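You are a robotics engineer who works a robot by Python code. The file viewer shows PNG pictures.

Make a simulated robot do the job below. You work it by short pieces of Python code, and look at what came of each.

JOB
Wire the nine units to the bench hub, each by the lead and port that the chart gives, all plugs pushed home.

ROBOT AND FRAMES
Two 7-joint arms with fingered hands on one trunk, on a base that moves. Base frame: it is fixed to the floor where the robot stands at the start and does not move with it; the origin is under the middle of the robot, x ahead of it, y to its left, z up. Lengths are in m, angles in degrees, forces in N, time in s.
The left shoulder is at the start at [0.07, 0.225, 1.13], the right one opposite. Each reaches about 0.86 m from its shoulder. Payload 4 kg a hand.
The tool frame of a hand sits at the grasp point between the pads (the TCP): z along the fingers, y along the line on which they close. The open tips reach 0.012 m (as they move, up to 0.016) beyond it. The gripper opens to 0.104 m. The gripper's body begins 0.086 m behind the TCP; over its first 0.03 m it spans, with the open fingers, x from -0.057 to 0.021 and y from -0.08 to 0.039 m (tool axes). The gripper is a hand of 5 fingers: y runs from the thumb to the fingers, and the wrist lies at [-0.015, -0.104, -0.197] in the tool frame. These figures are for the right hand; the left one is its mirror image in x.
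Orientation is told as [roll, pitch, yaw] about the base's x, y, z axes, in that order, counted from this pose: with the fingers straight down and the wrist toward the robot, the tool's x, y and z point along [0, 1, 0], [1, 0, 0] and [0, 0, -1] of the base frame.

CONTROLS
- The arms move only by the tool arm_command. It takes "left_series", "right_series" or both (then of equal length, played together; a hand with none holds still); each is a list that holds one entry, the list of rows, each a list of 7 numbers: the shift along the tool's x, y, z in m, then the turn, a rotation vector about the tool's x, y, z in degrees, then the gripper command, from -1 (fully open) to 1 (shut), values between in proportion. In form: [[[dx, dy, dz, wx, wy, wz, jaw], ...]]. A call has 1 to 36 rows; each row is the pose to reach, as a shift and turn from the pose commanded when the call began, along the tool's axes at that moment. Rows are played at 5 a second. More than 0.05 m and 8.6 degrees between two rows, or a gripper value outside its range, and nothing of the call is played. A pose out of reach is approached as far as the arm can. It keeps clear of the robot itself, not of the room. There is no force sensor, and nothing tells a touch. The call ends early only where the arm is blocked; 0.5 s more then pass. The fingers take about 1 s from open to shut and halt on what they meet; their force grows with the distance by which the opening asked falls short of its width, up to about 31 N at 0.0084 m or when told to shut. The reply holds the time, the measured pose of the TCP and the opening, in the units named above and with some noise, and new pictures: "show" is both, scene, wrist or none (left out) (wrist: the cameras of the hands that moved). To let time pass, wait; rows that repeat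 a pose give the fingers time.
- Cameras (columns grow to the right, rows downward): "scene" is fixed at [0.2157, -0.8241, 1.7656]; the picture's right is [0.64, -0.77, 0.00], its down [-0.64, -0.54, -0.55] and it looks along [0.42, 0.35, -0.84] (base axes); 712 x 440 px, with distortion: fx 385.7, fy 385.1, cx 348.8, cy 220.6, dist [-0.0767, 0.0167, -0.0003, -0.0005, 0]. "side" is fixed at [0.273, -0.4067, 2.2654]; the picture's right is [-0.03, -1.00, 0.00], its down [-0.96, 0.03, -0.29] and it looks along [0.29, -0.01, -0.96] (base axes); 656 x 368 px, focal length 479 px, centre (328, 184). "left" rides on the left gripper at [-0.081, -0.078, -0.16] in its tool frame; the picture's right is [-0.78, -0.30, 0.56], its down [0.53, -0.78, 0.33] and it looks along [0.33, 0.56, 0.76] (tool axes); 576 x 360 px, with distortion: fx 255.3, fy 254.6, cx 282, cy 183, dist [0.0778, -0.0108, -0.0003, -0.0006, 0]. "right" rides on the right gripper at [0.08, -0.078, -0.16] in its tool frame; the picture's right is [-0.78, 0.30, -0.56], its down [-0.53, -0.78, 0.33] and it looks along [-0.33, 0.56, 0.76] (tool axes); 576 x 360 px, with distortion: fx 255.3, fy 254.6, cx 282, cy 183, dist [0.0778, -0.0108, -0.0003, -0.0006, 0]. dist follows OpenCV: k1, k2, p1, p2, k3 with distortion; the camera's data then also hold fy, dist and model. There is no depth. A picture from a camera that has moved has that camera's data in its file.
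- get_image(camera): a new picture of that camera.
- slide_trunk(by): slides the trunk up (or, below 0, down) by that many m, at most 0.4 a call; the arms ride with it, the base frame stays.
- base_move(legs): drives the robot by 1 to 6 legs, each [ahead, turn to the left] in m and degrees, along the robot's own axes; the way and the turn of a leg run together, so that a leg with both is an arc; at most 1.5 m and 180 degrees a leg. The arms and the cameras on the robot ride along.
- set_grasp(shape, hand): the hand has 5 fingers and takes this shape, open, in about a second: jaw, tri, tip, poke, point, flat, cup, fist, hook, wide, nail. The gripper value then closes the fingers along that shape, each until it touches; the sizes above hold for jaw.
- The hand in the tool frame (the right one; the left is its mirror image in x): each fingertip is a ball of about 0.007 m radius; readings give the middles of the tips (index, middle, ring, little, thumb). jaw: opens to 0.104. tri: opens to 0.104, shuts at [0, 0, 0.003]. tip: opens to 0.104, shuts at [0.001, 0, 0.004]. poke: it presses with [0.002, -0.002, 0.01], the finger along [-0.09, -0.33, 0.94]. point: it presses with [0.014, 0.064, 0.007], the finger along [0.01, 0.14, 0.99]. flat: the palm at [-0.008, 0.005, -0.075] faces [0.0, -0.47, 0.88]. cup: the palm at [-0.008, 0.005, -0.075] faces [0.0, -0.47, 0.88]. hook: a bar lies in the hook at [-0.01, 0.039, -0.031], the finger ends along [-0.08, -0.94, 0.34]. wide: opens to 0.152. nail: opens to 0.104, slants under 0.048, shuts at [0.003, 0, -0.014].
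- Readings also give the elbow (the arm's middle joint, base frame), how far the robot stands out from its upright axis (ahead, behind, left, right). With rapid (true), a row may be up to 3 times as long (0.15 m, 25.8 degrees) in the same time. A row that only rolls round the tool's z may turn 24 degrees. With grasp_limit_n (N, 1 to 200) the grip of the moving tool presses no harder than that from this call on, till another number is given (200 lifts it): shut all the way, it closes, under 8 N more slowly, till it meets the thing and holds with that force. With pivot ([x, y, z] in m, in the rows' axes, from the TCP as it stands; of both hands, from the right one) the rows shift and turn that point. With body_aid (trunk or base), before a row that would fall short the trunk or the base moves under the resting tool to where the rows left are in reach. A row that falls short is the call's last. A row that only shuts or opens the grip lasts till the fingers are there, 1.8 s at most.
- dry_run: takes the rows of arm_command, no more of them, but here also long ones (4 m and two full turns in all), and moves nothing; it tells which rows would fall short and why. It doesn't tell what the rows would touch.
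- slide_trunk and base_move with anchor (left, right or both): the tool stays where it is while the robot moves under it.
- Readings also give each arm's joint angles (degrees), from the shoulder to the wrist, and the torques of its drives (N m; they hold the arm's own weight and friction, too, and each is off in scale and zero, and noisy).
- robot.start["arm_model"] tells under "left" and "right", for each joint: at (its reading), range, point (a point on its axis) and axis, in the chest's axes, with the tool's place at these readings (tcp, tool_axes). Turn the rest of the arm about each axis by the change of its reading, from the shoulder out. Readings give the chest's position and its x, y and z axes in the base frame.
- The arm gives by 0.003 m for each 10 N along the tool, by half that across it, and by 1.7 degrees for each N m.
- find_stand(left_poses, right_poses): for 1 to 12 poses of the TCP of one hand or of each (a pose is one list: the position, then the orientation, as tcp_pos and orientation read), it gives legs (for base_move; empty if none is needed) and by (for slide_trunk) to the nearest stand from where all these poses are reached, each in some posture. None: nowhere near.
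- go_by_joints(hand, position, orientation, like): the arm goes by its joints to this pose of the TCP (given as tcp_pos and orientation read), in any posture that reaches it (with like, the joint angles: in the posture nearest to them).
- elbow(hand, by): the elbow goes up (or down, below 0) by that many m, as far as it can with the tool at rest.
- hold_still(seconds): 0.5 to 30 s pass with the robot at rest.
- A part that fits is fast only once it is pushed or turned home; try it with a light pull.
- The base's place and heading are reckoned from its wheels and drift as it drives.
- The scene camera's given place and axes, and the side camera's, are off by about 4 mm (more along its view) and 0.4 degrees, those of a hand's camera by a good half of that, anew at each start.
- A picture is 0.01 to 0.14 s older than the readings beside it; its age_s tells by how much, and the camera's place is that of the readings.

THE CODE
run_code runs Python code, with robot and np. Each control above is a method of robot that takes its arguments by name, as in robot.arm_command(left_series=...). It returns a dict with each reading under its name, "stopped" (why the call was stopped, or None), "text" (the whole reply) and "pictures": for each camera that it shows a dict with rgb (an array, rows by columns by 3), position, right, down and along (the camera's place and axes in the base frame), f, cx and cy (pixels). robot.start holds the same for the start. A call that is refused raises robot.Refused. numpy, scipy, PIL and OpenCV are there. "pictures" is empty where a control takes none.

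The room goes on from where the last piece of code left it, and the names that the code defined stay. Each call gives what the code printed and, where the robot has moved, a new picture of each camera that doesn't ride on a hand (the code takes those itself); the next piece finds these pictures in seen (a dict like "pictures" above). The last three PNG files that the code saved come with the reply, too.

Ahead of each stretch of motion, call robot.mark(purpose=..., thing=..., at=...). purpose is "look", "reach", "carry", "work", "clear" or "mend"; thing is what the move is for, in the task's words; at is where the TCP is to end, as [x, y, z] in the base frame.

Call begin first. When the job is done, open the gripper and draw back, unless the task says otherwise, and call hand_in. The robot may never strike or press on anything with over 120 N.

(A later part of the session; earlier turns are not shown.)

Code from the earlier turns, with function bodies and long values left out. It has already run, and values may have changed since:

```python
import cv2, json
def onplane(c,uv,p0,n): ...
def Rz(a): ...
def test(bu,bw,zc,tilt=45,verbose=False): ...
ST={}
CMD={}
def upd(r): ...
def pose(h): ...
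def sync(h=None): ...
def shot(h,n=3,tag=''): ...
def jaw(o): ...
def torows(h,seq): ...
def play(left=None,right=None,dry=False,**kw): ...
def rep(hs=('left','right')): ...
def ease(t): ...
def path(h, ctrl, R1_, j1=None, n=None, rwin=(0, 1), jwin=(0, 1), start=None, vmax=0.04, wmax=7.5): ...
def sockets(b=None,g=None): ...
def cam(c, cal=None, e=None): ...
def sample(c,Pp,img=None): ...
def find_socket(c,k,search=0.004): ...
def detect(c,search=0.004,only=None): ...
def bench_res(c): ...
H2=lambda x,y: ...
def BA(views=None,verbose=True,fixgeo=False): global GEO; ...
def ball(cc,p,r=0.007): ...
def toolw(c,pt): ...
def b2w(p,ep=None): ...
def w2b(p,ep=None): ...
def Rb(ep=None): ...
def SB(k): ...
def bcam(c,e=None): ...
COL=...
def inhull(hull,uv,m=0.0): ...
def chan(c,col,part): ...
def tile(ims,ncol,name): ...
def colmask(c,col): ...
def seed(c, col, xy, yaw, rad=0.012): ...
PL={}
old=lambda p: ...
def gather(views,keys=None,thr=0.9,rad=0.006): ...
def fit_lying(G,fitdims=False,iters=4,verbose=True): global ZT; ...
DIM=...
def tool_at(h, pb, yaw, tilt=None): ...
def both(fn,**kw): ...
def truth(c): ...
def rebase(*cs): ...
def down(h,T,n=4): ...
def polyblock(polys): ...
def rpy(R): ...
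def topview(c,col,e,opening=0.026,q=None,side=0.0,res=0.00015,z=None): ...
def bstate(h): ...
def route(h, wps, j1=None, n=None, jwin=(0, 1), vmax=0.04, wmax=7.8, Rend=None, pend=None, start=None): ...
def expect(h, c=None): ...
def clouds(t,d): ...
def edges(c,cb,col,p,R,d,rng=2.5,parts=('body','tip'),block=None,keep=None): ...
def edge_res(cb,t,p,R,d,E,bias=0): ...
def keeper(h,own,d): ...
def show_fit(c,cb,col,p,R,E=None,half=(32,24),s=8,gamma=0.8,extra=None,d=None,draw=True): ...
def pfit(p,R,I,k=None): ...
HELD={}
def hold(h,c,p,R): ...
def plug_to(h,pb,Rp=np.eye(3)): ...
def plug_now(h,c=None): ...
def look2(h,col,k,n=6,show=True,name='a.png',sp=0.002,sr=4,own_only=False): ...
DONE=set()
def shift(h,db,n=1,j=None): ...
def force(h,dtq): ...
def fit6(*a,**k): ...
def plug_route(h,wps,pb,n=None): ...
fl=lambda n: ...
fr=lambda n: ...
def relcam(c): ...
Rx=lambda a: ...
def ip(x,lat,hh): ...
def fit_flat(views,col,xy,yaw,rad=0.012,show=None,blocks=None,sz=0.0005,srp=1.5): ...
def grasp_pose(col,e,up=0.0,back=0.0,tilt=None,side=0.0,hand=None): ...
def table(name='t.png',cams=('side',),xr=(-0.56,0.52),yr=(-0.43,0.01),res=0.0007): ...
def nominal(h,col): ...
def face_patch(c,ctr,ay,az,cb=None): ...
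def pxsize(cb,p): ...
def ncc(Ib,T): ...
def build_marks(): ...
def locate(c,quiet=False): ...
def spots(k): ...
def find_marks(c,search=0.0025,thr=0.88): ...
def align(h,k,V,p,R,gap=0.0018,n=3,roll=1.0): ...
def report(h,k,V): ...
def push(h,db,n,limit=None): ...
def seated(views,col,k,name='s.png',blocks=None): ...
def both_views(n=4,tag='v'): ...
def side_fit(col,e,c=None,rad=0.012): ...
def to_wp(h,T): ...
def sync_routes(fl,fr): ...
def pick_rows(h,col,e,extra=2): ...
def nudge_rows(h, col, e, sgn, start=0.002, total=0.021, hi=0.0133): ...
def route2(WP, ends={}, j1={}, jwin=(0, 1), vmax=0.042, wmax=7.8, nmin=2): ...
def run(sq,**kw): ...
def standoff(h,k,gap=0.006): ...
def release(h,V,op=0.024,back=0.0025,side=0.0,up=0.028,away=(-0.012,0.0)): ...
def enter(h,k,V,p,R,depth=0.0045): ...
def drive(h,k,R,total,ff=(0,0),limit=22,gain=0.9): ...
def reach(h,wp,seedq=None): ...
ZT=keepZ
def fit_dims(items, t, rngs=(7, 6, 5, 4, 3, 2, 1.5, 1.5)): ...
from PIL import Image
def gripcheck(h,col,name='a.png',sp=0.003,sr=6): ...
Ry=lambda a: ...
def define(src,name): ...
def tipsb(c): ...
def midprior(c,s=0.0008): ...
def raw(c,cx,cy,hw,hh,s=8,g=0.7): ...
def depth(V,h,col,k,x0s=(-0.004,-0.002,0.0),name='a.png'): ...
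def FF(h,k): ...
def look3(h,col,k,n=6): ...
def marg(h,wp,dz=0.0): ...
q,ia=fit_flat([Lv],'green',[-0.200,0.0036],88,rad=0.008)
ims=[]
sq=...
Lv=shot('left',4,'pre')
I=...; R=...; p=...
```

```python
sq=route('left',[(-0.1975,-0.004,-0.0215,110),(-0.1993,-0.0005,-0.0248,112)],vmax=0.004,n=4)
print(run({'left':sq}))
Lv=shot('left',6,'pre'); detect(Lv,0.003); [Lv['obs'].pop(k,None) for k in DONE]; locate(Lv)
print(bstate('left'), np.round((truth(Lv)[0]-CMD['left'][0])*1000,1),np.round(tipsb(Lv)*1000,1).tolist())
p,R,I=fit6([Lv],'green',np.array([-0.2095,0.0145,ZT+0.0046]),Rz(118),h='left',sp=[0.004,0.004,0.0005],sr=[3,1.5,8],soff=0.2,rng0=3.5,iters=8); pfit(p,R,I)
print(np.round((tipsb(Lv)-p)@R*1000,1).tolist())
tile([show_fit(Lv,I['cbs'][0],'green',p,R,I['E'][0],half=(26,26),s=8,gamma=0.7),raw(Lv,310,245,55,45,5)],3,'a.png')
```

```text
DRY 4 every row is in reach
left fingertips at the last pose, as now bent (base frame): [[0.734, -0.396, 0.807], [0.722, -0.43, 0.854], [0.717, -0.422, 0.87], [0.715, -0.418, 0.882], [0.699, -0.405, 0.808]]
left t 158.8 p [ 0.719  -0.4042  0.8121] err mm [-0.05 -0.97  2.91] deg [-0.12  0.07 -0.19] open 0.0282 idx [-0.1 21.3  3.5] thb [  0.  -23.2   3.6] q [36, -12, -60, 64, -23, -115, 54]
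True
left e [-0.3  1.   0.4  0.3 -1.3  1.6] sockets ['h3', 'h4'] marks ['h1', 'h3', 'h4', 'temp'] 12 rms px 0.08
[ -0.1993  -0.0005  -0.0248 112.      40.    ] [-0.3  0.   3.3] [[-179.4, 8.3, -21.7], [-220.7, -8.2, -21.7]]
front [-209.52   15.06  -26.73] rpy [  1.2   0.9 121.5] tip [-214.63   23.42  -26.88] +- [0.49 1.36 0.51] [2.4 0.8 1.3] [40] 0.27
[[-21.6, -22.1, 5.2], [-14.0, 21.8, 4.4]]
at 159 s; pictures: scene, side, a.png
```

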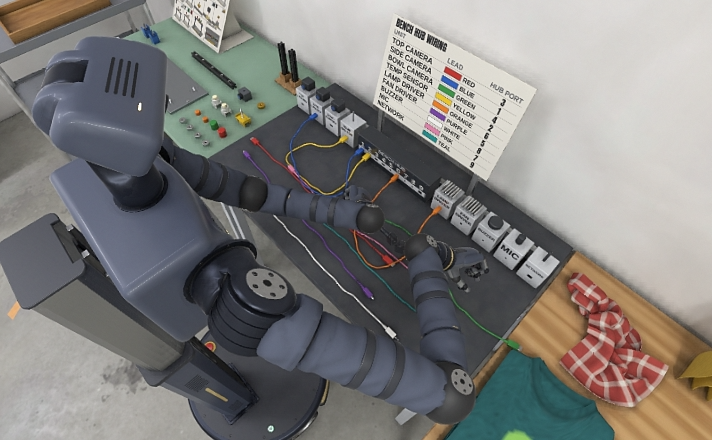

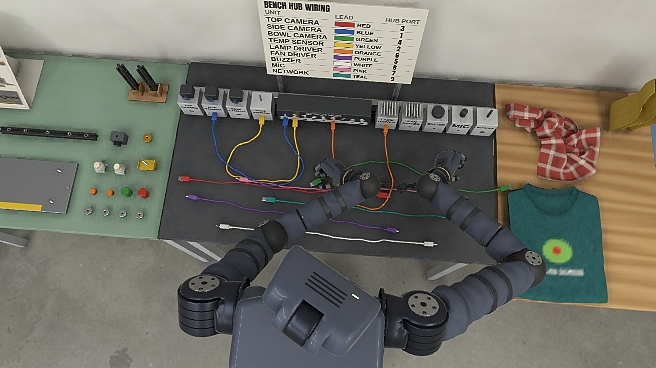

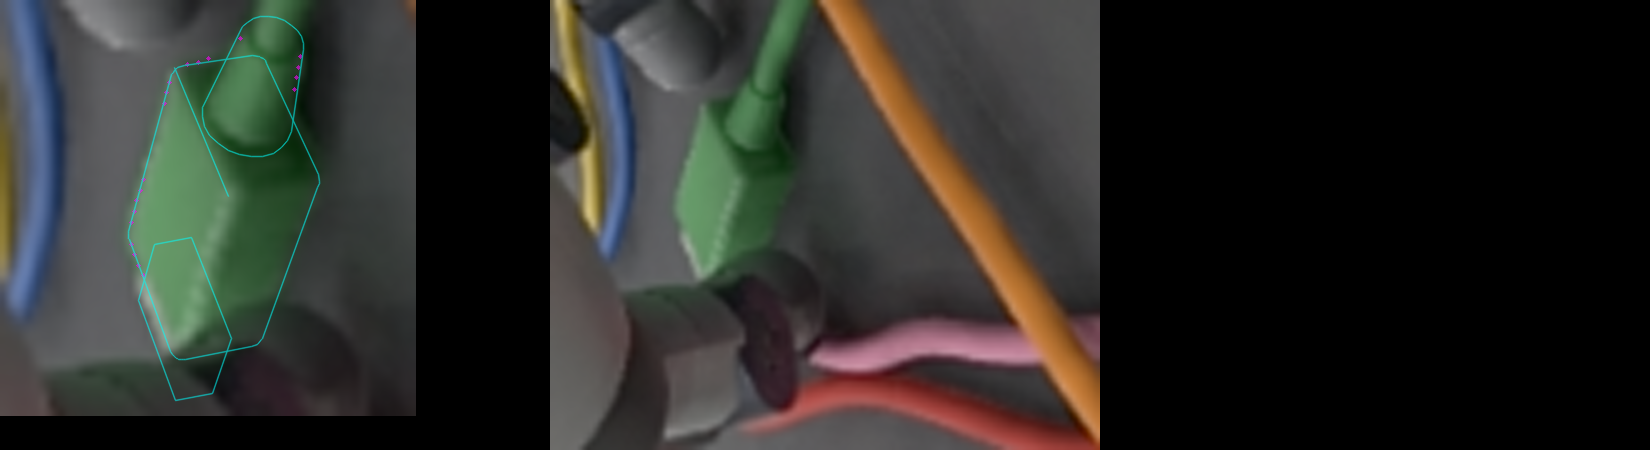

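```python
p0,R0_,j=CMD['left']
play(left=[(p0,R0_,jaw(0.0235)),(p0-[0,0,0.0012],R0_,jaw(0.021))])
Lv=shot('left',4,'pre'); detect(Lv,0.003); [Lv['obs'].pop(k,None) for k in DONE]; locate(Lv)
print(np.round((truth(Lv)[0]-CMD['left'][0])*1000,1),np.round(tipsb(Lv)*1000,1).tolist())
p,R,I=fit6([Lv],'green',p,R,h='left',sp=[0.003,0.003,0.0005],sr=[3,1.5,6],soff=0.2,rng0=3,iters=7); pfit(p,R,I)
tf=(tipsb(Lv)-p)@R*1000; print(np.round(tf,1).tolist())
tile([show_fit(Lv,I['cbs'][0],'green',p,R,I['E'][0],half=(26,26),s=8,gamma=0.7),raw(Lv,310,245,55,45,5)],3,'a.png')
```

```text
left t 159.9 p [ 0.7184 -0.4045  0.81  ] err mm [-0.65 -1.27  2.01] deg [-0.1  -0.03 -0.29] open 0.0213 idx [-1.  13.1  2.2] thb [  1.2 -14.8   2.5] q [36, -12, -60, 64, -23, -115, 54]
left e [-0.9  0.5 -0.7 -1.  -0.7  2.6] sockets ['h3', 'h4'] marks ['h1', 'h3', 'h4', 'temp'] 11 rms px 0.07
[-1.5 -0.7  1.3] [[-187.5, 2.9, -24.4], [-214.1, -5.7, -23.2]]
front [-208.95   16.21  -26.71] rpy [  1.8   0.7 116.7] tip [-213.35   24.96  -26.82] +- [0.6  1.64 0.64] [2.6 1.1 2. ] [29] 0.26
[[-21.5, -13.2, 2.5], [-17.3, 14.5, 2.8]]
at 160 s; pictures: scene, side, a.png
```

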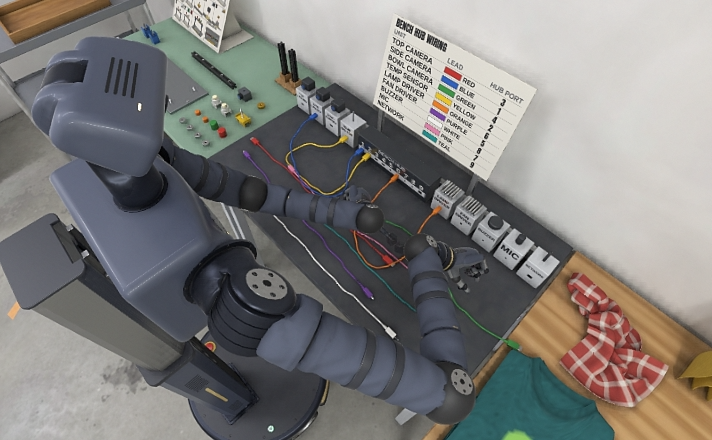

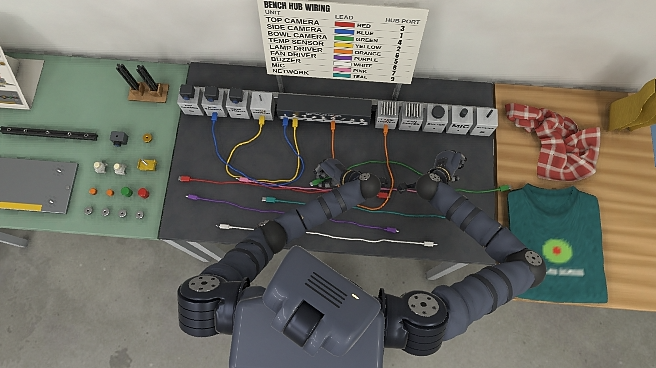

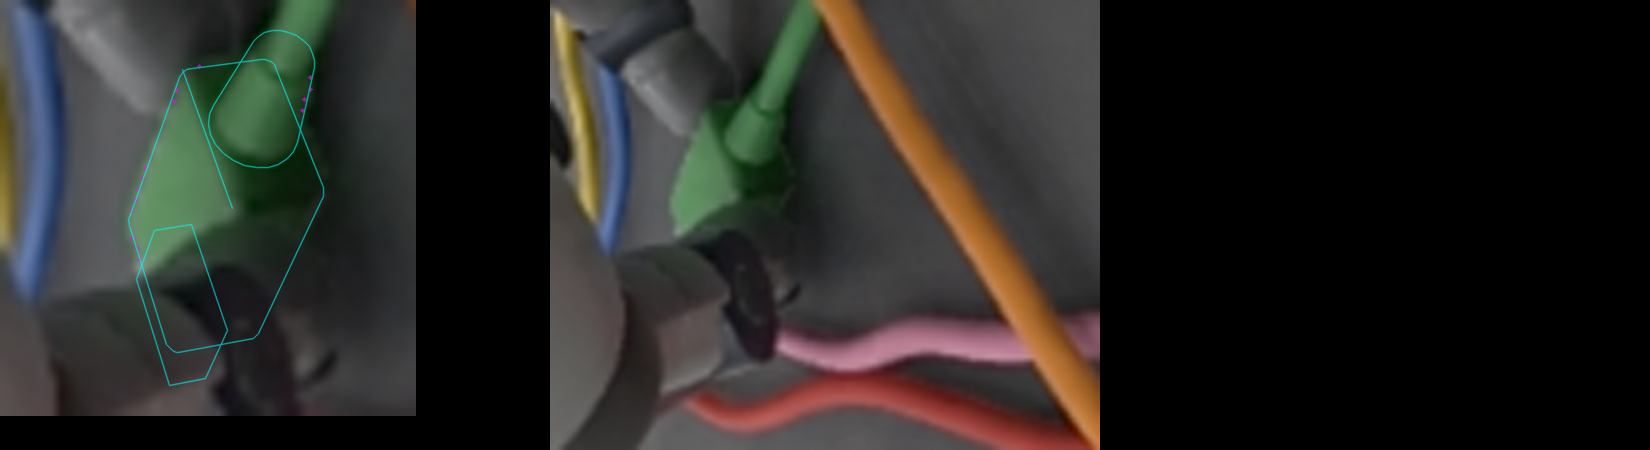

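```python
p0,R0_,j=CMD['left']
play(left=[(p0,R0_,1.0)]*2,grasp_limit_n=14)
tp=np.array(ST['left_fingertips']); d=(tp[0,1]-tp[4,1])*1000; print('tips',d)
if d>24.5:
    sq=route('left',[(-0.200,0.006,-0.012,110),(-0.185,0.045,0.02,102),(-0.135,0.14,0.05,94),(-0.095,0.272,0.055,88)],vmax=0.024)
    robot.mark(purpose='carry',thing='green lead, plug for the BOWL CAMERA',at=sq[-1][0].tolist())
    print(run({'left':sq}))
    Lv,p,R,ims=gripcheck('left','green'); fitL=(p,R); print(np.round((tipsb(Lv)-p)@R*1000,1).tolist())
    Rv=shot('right',4,'v'); detect(Rv,0.003); [Rv['obs'].pop(k,None) for k in DONE]; locate(Rv)
    tile(ims+[cv2.resize(Rv['rgb'].astype(np.uint8),(576,360))],3,'a.png')
    c=table(xr=(-0.66,0.52))
```

```text
left t 160.7 p [ 0.7185 -0.4047  0.8102] err mm [-0.55 -1.47  2.21] deg [-0.1  -0.03 -0.29] open 0.0181 idx [-1.1 11.5  3.5] thb [  0.4 -13.3   2.3] q [36, -12, -60, 64, -23, -115, 54]
tips 24.8
DRY 16 left hand would fall short: row 2 (row 2: the arm would meet the robot's body; short by 0.012 m and 2.0 degrees; another posture of the arm reaches the last pose; with body_aid the robot looks for a place from which the rows are in reach)
left fingertips at the last pose, as now bent (base frame): [[0.867, -0.147, 0.886], [0.849, -0.175, 0.94], [0.847, -0.167, 0.955], [0.847, -0.161, 0.967], [0.842, -0.143, 0.888]]
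False
left e [-1.   0.2 -0.7 -1.5 -0.4  3.1] sockets ['h3', 'h4'] marks ['h1', 'h3', 'h4', 'temp'] 12 rms px 0.08
hand off [-1.5 -1.3  1.5] tips 24.8
nominal [-207.2   14.3  -27.4] [ -0.    0.2 111.9]
front [-208.7    15.98  -26.28] rpy [  4.    2.6 112.6] tip [-212.46   25.02  -26.72] +- [0.91 2.81 1.31] [4.7 2.8 4.3] [23] 0.3
[[-19.9, -12.8, 1.0], [-19.3, 12.1, 1.2]]
right e [-0.3  0.7 -0.3 -0.9 -0.4  0.3] sockets ['buzz', 'mic'] marks ['buzz', 'mic', 'net'] 28 rms px 0.1
at 161 s; pictures: scene, side, a.png, t.png
```

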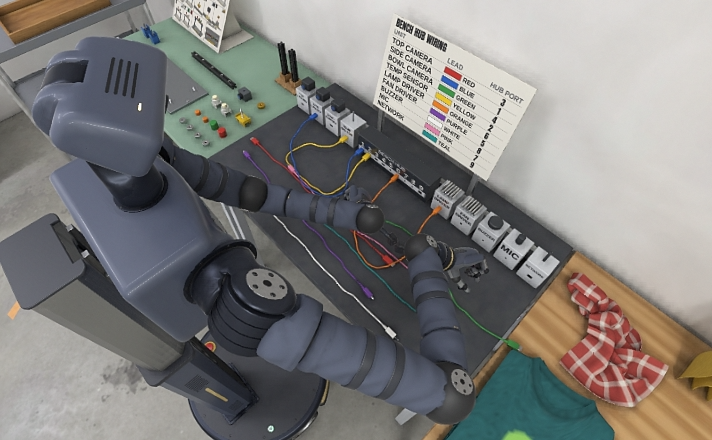

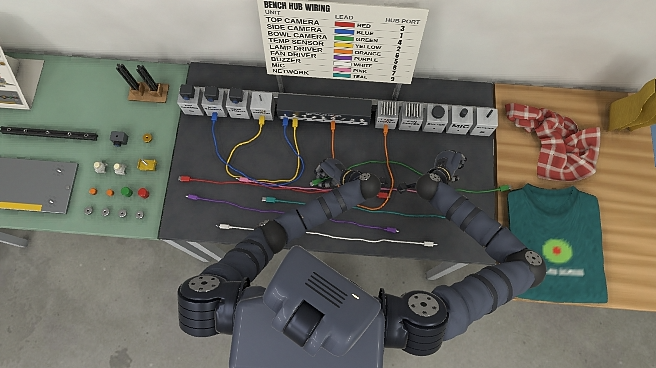

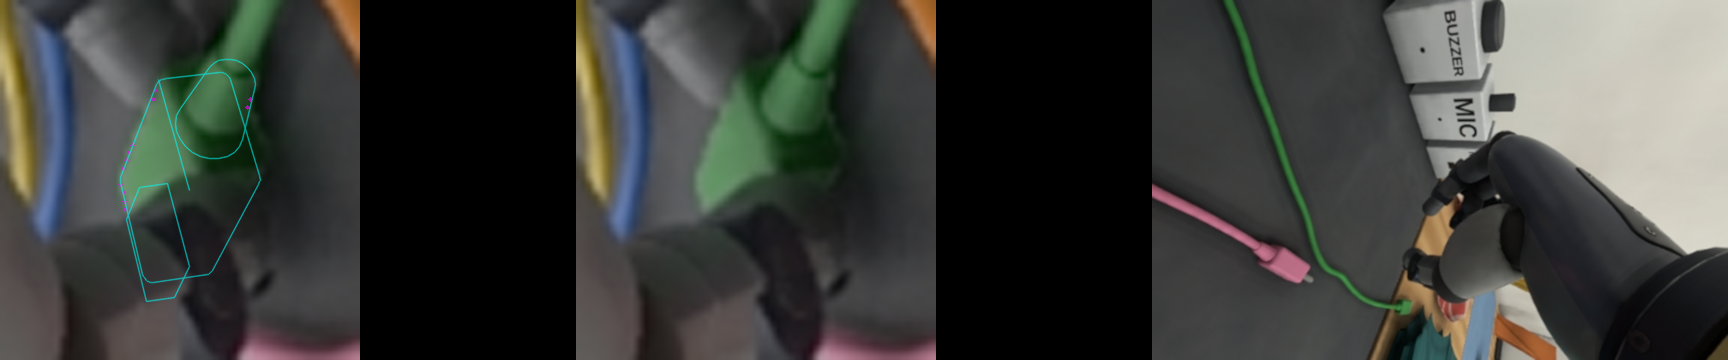

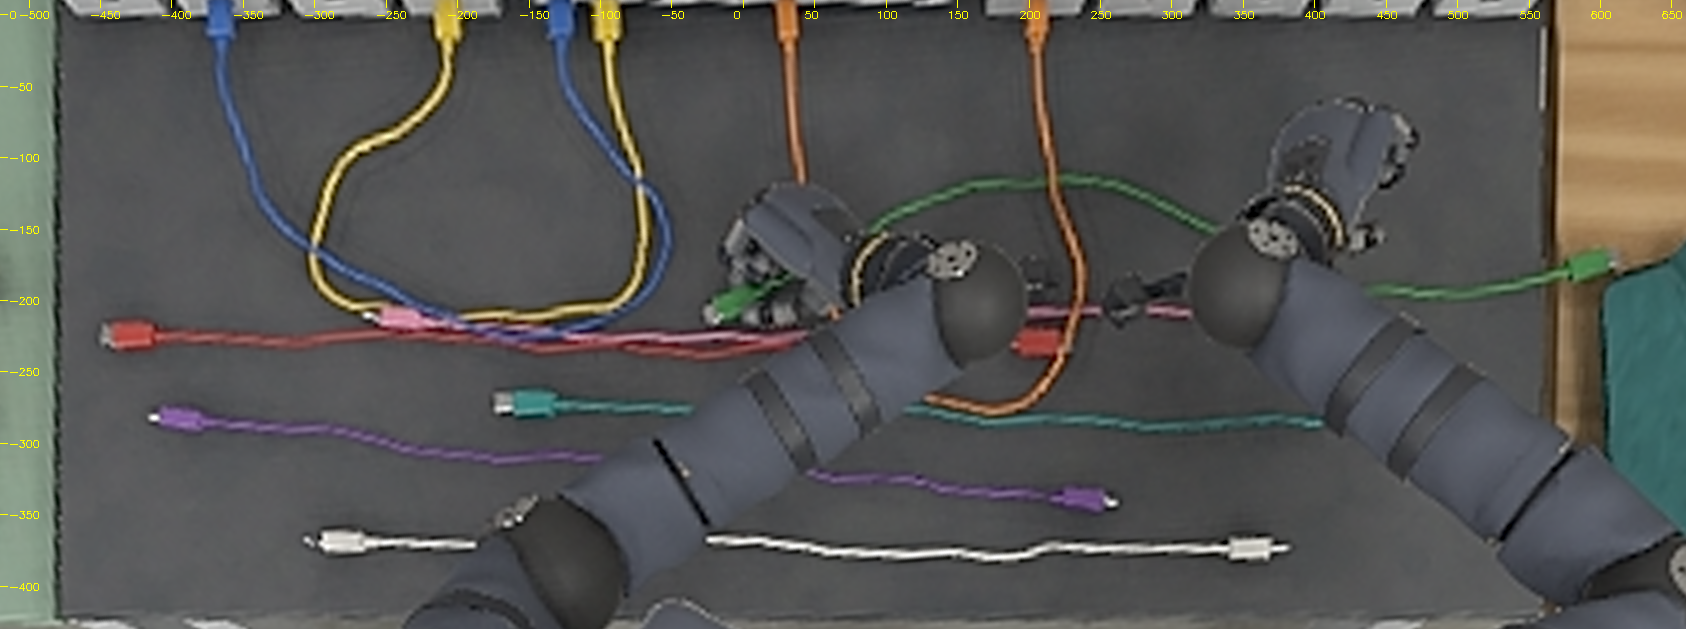

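```python
sq=route('left',[(-0.1985,0.005,-0.019,105),(-0.19,0.03,0.008,94),(-0.14,0.13,0.048,90),(-0.095,0.272,0.055,88)],vmax=0.024)
robot.mark(purpose='carry',thing='green lead, plug for the BOWL CAMERA',at=sq[-1][0].tolist())
ok=run({'left':sq}); print(ok)
if ok:
    Lv,p,R,ims=gripcheck('left','green'); fitL=(p,R); print(np.round((tipsb(Lv)-p)@R*1000,1).tolist())
    Rv=shot('right',4,'v'); detect(Rv,0.003); [Rv['obs'].pop(k,None) for k in DONE]; locate(Rv)
    tile(ims+[cv2.resize(Rv['rgb'].astype(np.uint8),(576,360))],3,'a.png')
    c=table(xr=(-0.66,0.52))
```

```text
DRY 16 every row is in reach
left fingertips at the last pose, as now bent (base frame): [[0.867, -0.147, 0.886], [0.849, -0.175, 0.94], [0.847, -0.167, 0.955], [0.847, -0.161, 0.967], [0.842, -0.143, 0.888]]
left t 164.1 p [ 0.8564 -0.1469  0.8879] err mm [ 2.08 -1.5  -1.09] deg [-0.3   0.05 -0.09] open 0.0163 idx [-1.1 11.5  3.5] thb [  0.3 -14.1   1.7] q [41, 35, -54, 96, 1, -90, 28]
True
left e [ 0.1  0.6 -0.3 -0.2  0.2  1. ] sockets ['top', 'bowl'] marks ['bowl', 'temp'] 32 rms px 0.06
hand off [ 2.2 -0.9 -1.4] tips 25.6
nominal [-92.1 288.8  50.6] [ 0.   0.3 88. ]
front [-94.02 291.1   50.61] rpy [ 3.7 -1.9 93.5] tip [-94.61 300.88  50.93] +- [1.24 2.21 1.02] [2.9 1.2 1.4] [46] 0.45
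[[-21.0, -12.1, 3.7], [-18.6, 13.5, 4.2]]
right e [-0.2  0.5 -0.3 -1.2 -0.4  0.3] sockets ['buzz', 'mic'] marks ['buzz', 'mic'] 27 rms px 0.11
at 164 s; pictures: scene, side, a.png, t.png
```

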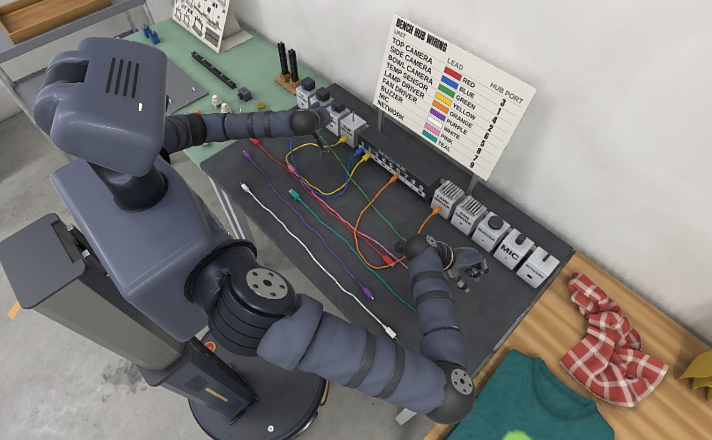

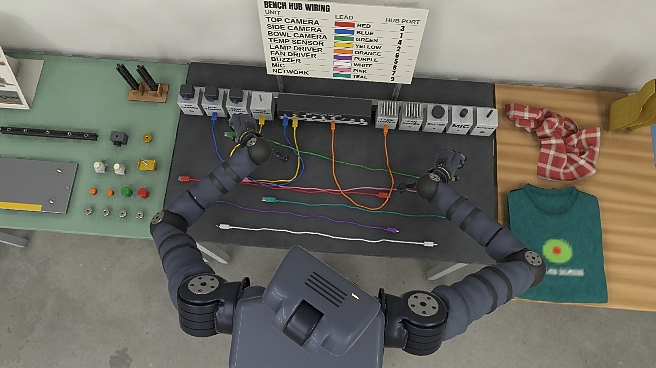

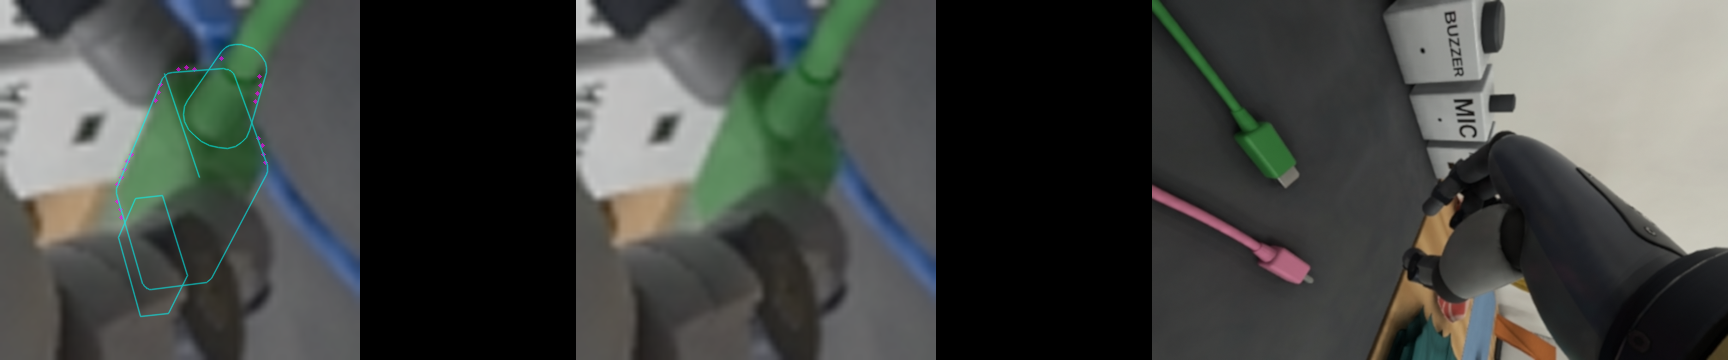

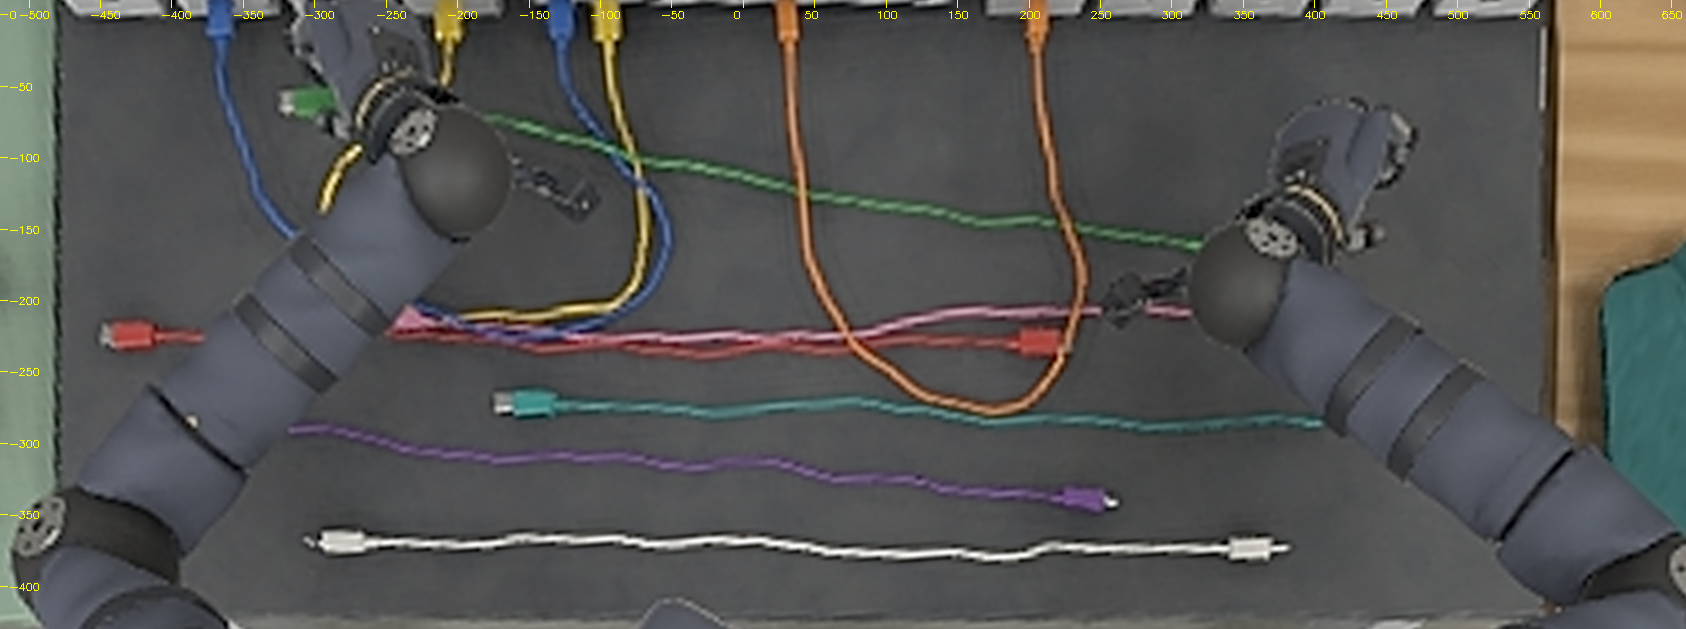

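```python
cb=bcam(Rv); o=onplane(cb,np.array([[128,166.]]),np.array([0,0,ZT+0.005]),np.array([0,0,1.]))[0]; print(o)
ims=[]
for ro,hz in((0,0.0049),(90,0.0079)):
    p,R,I=fit6([Rv],'green',np.array([o[0],o[1],ZT+hz-0.0004]),Rz(-98)@Rx(ro),sp=[0.006,0.006,0.0005] if ro==0 else [0.006,0.0005,0.006],sr=[2,2,10] if ro==0 else [2,10,2],soff=0.2,rng0=4.5,iters=9); pfit(p,R,I)
    ims.append(show_fit(Rv,I['cbs'][0],'green',p,R,I['E'][0],half=(45,45),s=5,gamma=0.7)); globals()['g%d'%ro]=(p,R)
ims.append(raw(Rv,115,150,45,45,5))
tile(ims,3,'a.png')
```

```text
[-0.1669 -0.3477 -0.026 ]
front [-167.06 -350.95  -27.46] rpy [ -0.1   0.3 -98.3] tip [-168.46 -360.65  -27.51] +- [0.3  0.23 0.55] [1.3 1.1 0.6] [243] 0.43
front [-168.76 -347.03  -23.52] rpy [ 77.1   2.4 -96.1] tip [-169.8  -356.76  -23.92] +- [0.33 0.29 0.57] [0.8 0.8 1.1] [177] 0.64
at 164 s; pictures: a.png
```

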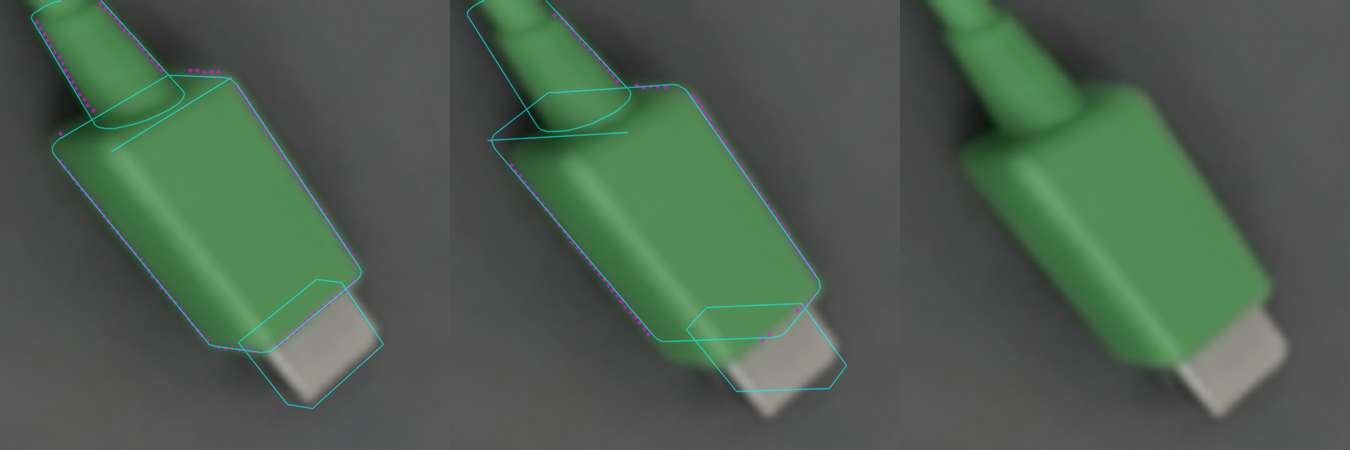

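```python
hold('left',Lv,*fitL)
PL['green','R']=np.array([-0.1671,-0.3507,-98.0])
def prelook(h,col,e,name='a.png'):
    c=shot(h,4,'pre'); detect(c,0.003); [c['obs'].pop(k,None) for k in DONE]; locate(c); q=PL[col,e]
    p,R,I=fit6([c],col,np.array([q[0],q[1],ZT+DIM[COL[col]][2]/2-0.0004]),Rz(q[2]),h=h,sp=[0.003,0.003,0.0005],sr=[3,1.5,6],soff=0.2,rng0=3,iters=7); pfit(p,R,I)
    tf=(tipsb(c)-p)@R*1000; print('hand off',np.round((truth(c)[0]-CMD[h][0])*1000,1),'tips in plug frame',np.round(tf,1).tolist())
    tile([show_fit(c,I['cbs'][0],col,p,R,I['E'][0],half=(26,26),s=8,gamma=0.7),raw(c,310 if h=='left' else 254,245,55,45,5)],3,name)
    return c,p,R,tf
def godown(h,col,e,via=(),up=0.0,j1=None,vmax=0.03):
    T=grasp_pose(col,e,up=up,hand=h); w=to_wp(h,T)
    return route(h,list(via)+[(w[0],w[1],w[2]+0.022,w[3],w[4]),w],vmax=vmax,j1=j1,jwin=(0,0.5))
sq=godown('right','green','R',up=0.0005)
robot.mark(purpose='reach',thing='green lead, plug for hub port 4',at=sq[-1][0].tolist())
print(run({'right':sq}))
Rv,p,R,tf=prelook('right','green','R')
```

```text
DRY 6 every row is in reach
right fingertips at the last pose, as now bent (base frame): [[0.734, -0.744, 0.806], [0.716, -0.713, 0.851], [0.712, -0.719, 0.867], [0.71, -0.722, 0.879], [0.693, -0.733, 0.806]]
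right t 165.7 p [ 0.7158 -0.7361  0.8108] err mm [ 1.85 -0.81  1.51] deg [-0.37 -0.21  0.11] open 0.0276 idx [ 0.2 21.2  3.8] thb [ -0.9 -22.5   2.8] q [45, 40, -77, 97, 4, -95, 55]
True
right e [-0.3  0.4 -0.7  0.6  1.1  0.5] sockets ['fan', 'buzz'] marks ['buzz', 'fan'] 26 rms px 0.08
front [-167.19 -349.32  -26.9 ] rpy [ -1.3   0.6 -98.7] tip [-168.68 -359.    -27.  ] +- [0.67 1.15 0.5 ] [2.5 0.8 1.2] [37] 0.25
hand off [ 1.5 -0.4  0.8] tips in plug frame [[-15.8, 23.6, 3.1], [-14.9, -20.1, 3.4]]
at 166 s; pictures: scene, side, a.png
```

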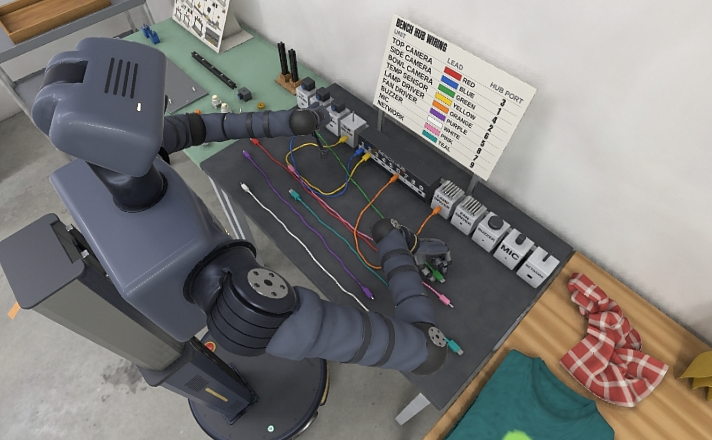

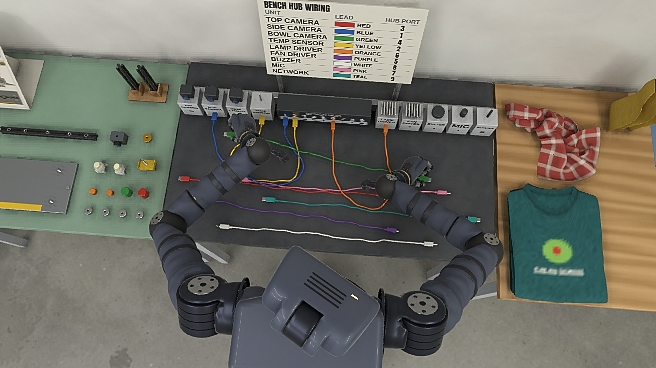

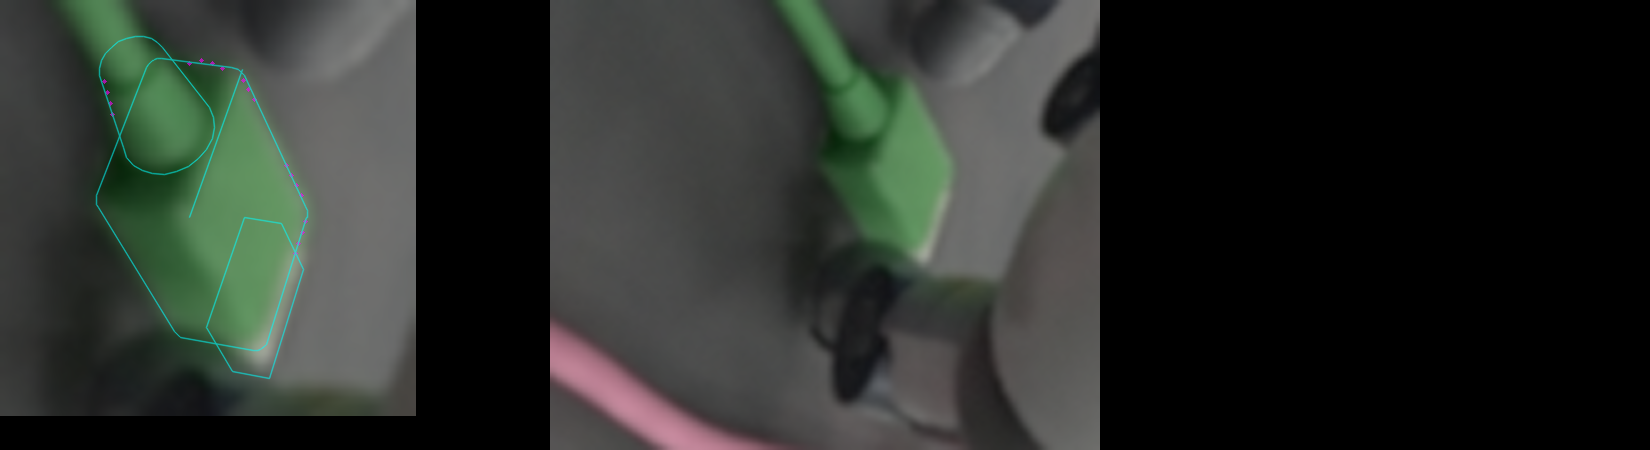

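```python
def close_on(h,R,tf,back=17.8,zt=2.0,limit=14):
    m=tf.mean(0); d=R@np.array([np.clip(-back-m[0],-4,4),np.clip(-m[1],-4,4),np.clip(zt-m[2],-1.5,0.8)])/1000
    p0,R0_,j=CMD[h]; q=p0+Rb()@d; o=(1-j)*0.052
    play(**{h:[(q,R0_,jaw(o-0.004)),(q,R0_,1.0),(q,R0_,1.0)]},grasp_limit_n=limit)
close_on('right',R,tf)
Rv,p,R,ims=gripcheck('right','green'); fitR=(p,R); print(np.round((tipsb(Rv)-p)@R*1000,1).tolist()); tile(ims,2,'a.png')
print(bstate('left'),bstate('right'))
```

```text
right t 166.8 p [ 0.7151 -0.7333  0.811 ] err mm [ 2.19 -0.87  2.87] deg [-0.32 -0.43  0.01] open 0.0186 idx [ 1.2 12.9  3.2] thb [ -0.2 -13.5   2. ] q [45, 39, -77, 98, 4, -96, 55]
right e [-1.3  0.6 -0.2 -0.9  0.5 -1.1] sockets ['fan', 'buzz'] marks ['buzz', 'fan'] 26 rms px 0.09
hand off [ 0.9 -0.3  2.7] tips 26.4
nominal [-167.5 -348.2  -26. ] [  0.5  -0.3 -98.1]
front [-166.87 -347.83  -27.34] rpy [ -1.9   0.2 -99.7] tip [-168.52 -357.49  -27.37] +- [0.98 2.42 1.  ] [4.3 1.4 1.9] [33] 0.2
[[-17.8, 12.5, 4.0], [-16.8, -14.0, 4.8]]
[-0.0928  0.2713  0.0536 87.9691 39.6844] [ -0.166   -0.3307  -0.0259 -98.      40.    ]
at 167 s; pictures: scene, side, a.png
```

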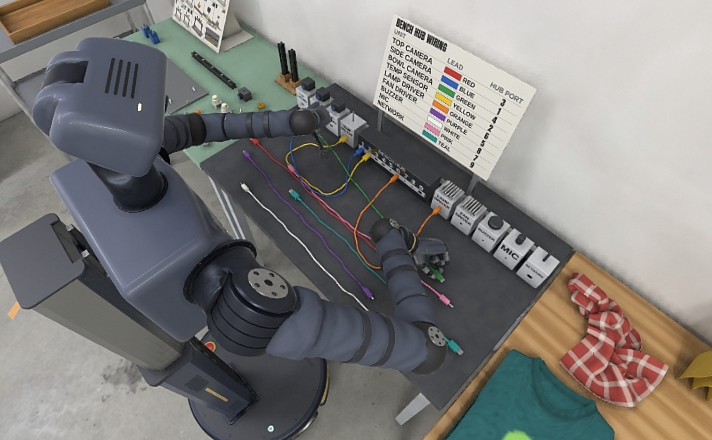

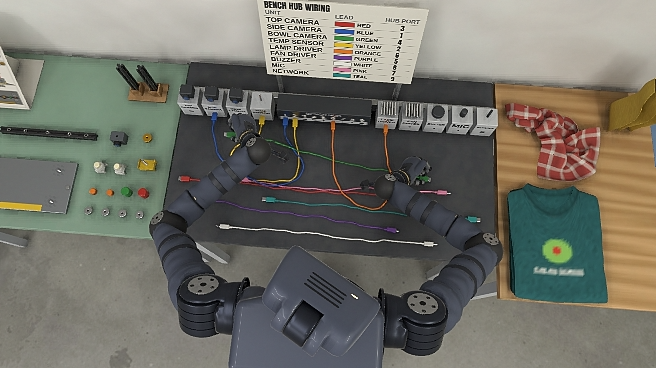

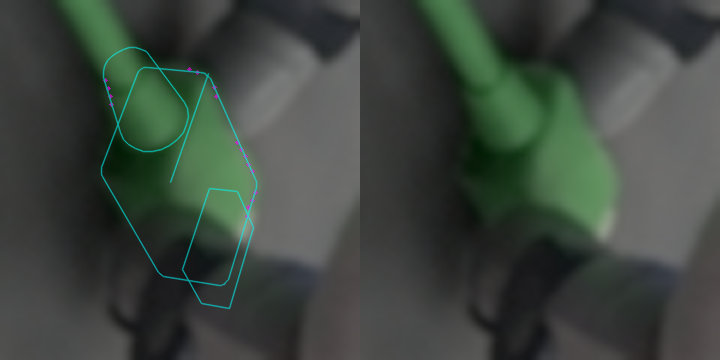

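```python
nominal('right','green')
WP={'left':[(-0.125,0.277,0.06,89),(-0.21,0.281,0.068,90),(-0.312,0.281,0.068,89)],
    'right':[(-0.175,-0.333,0.012,-95),(-0.228,-0.333,0.055,-91),(-0.316,-0.333,0.066,-89)]}
sq=route2(WP,vmax=0.024)
print(max(np.linalg.norm(np.array(to_wp('left',a))[:3]-np.array(to_wp('right',b))[:3]) for a,b in zip(sq['left'],sq['right'])))
robot.mark(purpose='carry',thing='green lead, out from under the orange lead',at=sq['right'][-1][0].tolist())
ok=run(sq); print(ok)
if ok:
    Lv,Rv=both_views()
    Image.fromarray(np.hstack([Lv['rgb'],Rv['rgb']]).astype(np.uint8)).resize((1728,540)).save('b.png')
    c=table()
```

```text
0.6143912203870056
DRY 11 every row is in reach
left fingertips at the last pose, as now bent (base frame): [[0.651, -0.11, 0.901], [0.633, -0.141, 0.956], [0.632, -0.132, 0.971], [0.631, -0.126, 0.982], [0.624, -0.107, 0.902]]
right fingertips at the last pose, as now bent (base frame): [[0.577, -0.72, 0.897], [0.563, -0.689, 0.947], [0.559, -0.697, 0.963], [0.559, -0.702, 0.974], [0.551, -0.718, 0.898]]
left t 169.4 p [ 0.6404 -0.1089  0.9035] err mm [0.45 1.81 1.51] deg [ 0.13  0.18 -0.09] open 0.0145 idx [-1.  11.7  2.9] thb [ -0.5 -15.9   2.5] q [20, 54, -57, 139, -7, -110, 42]
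right t 169.4 p [ 0.563  -0.7172  0.9007] err mm [-0.51 -0.4   0.71] deg [ 0.1  -0.01 -0.09] open 0.0149 idx [ 1.6 13.1  4.4] thb [ -0.3 -13.9   1.5] q [41, 57, -81, 139, 1, -112, 57]
True
left e [-0.6  1.1 -0.6  0.2  0.8  1.9] sockets ['top', 'bowl'] marks ['bowl', 'side'] 30 rms px 0.1
right e [-0.1  1.6 -0.5  2.4 -0.1  0.8] sockets ['buzz', 'mic', 'net'] marks ['buzz', 'fan', 'mic', 'net'] 38 rms px 0.11
at 169 s; pictures: scene, side, b.png, t.png
```

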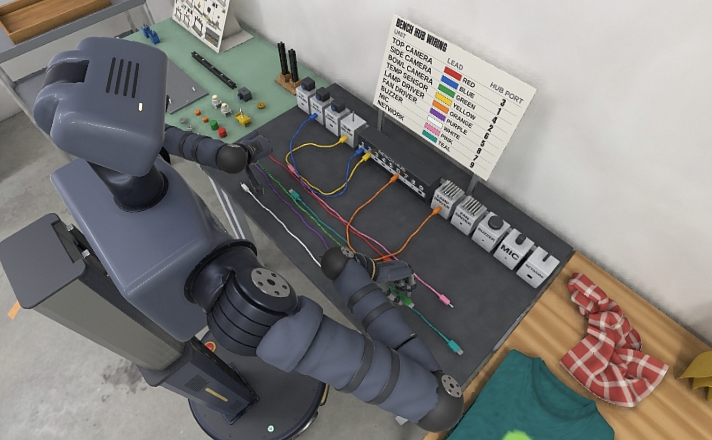

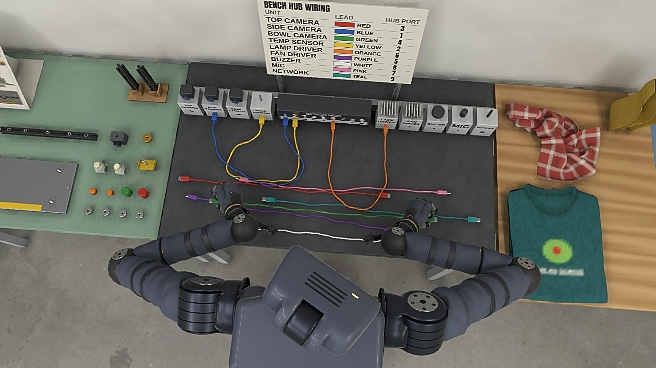

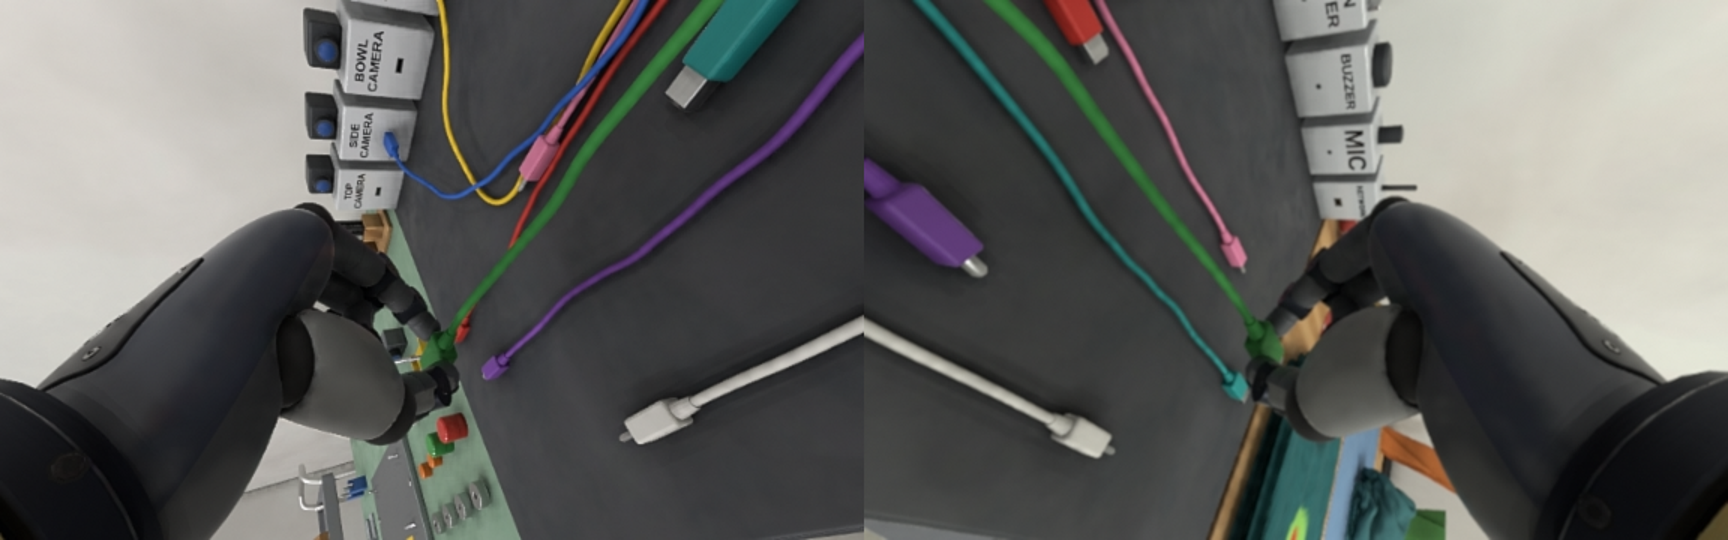

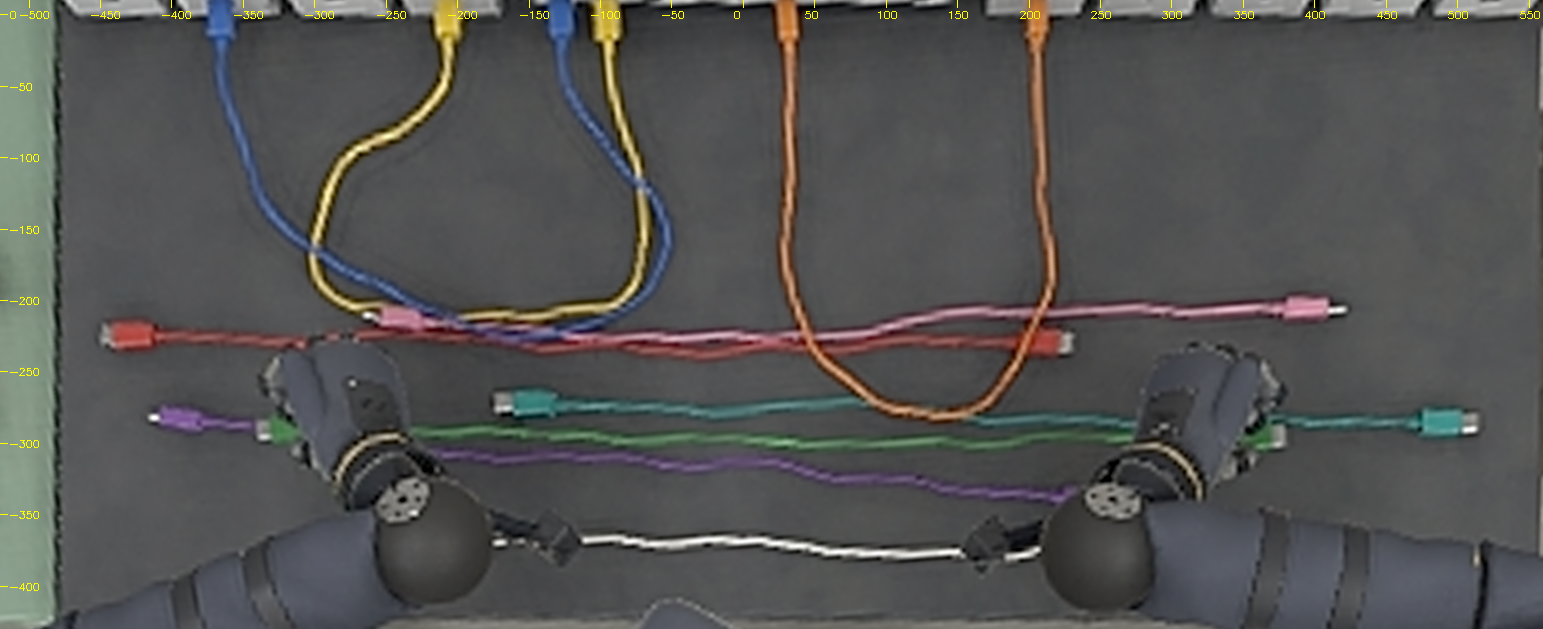

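```python
KL,KR=Lv,Rv
def refit(h,col,c,keepR=0.6):
    p,R=plug_now(h,c); p,R,I=fit6([c],col,p,R,h=h,sp=0.0025,sr=4,prior=midprior(c,0.0012)); print(h,'rel',rpy(plug_now(h,c)[1].T@R),end=' '); pfit(p,R,I)
    print('   tips',np.round((tipsb(c)-p)@R*1000,1).tolist()); tp,tR=truth(c); HELD[h]=(tR.T@(b2w(p)-tp),tR.T@Rb()@R)
refit('left','green',Lv); refit('right','green',Rv)
WP={'left':[(-0.275,0.365,0.122,80),(-0.17,0.355,0.165,42),(-0.10,0.29,0.075,3)],
    'right':[(-0.275,-0.22,0.122,-80),(-0.17,-0.045,0.165,-42),(-0.10,0.02,0.075,-3)]}
sq=route2(WP,ends={'left':standoff('left','bowl'),'right':standoff('right','h4',0.008)},vmax=0.035)
print(max(np.linalg.norm(np.array(to_wp('left',a))[:3]-np.array(to_wp('right',b))[:3]) for a,b in zip(sq['left'],sq['right'])))
print(np.round(to_wp('left',sq['left'][-1]),4),np.round(to_wp('right',sq['right'][-1]),4))
robot.mark(purpose='carry',thing='green lead to the BOWL CAMERA and hub port 4',at=sq['left'][-1][0].tolist())
ok=run(sq); print(ok)
if ok:
    THING='green lead into the BOWL CAMERA'
    V,p,R,I=look2('left','green','bowl',sp=0.003,sr=6); report('left','bowl',V)
    c=table()
```

```text
left rel [ 0.9 -0.4  0.8] front [-314.73  302.44   66.65] rpy [ 4.8 -2.8 95.3] tip [-315.64  312.19   67.13] +- [0.99 1.37 0.76] [2.4 1.  1.5] [46] 0.29
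   tips [[-20.4, -12.6, 4.0], [-17.2, 14.8, 2.4]]
right rel [-2.9 -1.3 -3.3] front [-318.27 -351.92   62.02] rpy [ -2.9  -1.1 -92.3] tip [-318.67 -361.71   62.21] +- [0.88 1.41 0.73] [2.6 0.9 1.2] [46] 0.36
   tips [[-20.8, 14.4, 3.6], [-19.6, -12.7, 5.6]]
0.6155190489914361
[-0.0343  0.2787  0.0032 -6.3354 38.1462] [-0.0378  0.0314  0.0046  3.2918 38.9343]
DRY 24 every row is in reach
left fingertips at the last pose, as now bent (base frame): [[0.91, -0.156, 0.837], [0.885, -0.131, 0.891], [0.895, -0.13, 0.905], [0.901, -0.129, 0.916], [0.917, -0.13, 0.835]]
right fingertips at the last pose, as now bent (base frame): [[0.883, -0.376, 0.835], [0.85, -0.392, 0.889], [0.86, -0.396, 0.905], [0.865, -0.398, 0.916], [0.881, -0.403, 0.836]]
left t 174.8 p [ 0.9108 -0.1434  0.8377] err mm [-2.45  1.07  0.4 ] deg [0.29 0.33 0.02] open 0.0145 idx [-1.  11.7  2.9] thb [ -0.5 -15.9   2.5] q [42, 42, -42, 57, 109, -58, -125]
right t 174.8 p [ 0.8809 -0.3886  0.8379] err mm [ 0.33  0.09 -0.77] deg [-0.17  0.15  0.03] open 0.0133 idx [ 1.6 13.1  4.4] thb [ -0.4 -14.6   2.2] q [82, 9, -124, 67, 20, -3, 28]
True
left e [ 0.1 -0.2 -0.1  1.  -1.1  0.4] sockets ['h4', 'h5'] marks ['h1', 'h3', 'h4', 'side'] 10 rms px 0.09
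right e [ 0.2  1.2  0.5  0.1 -0.9 -1.5] sockets ['h3', 'h5'] marks ['bowl', 'h5', 'temp'] 24 rms px 0.12
front [-14.05  -1.3   -0.47] rpy [-3.9 -0.9 -2.6] tip [-4.26 -1.75 -0.32] +- [0.33 0.61 0.39] [2.3 0.7 1.1] [45, 33] 0.36
   by hand pose [-18.28   0.64   0.21] commanded [-15.8   0.    0. ]
at 175 s; pictures: scene, side, a.png, t.png
```

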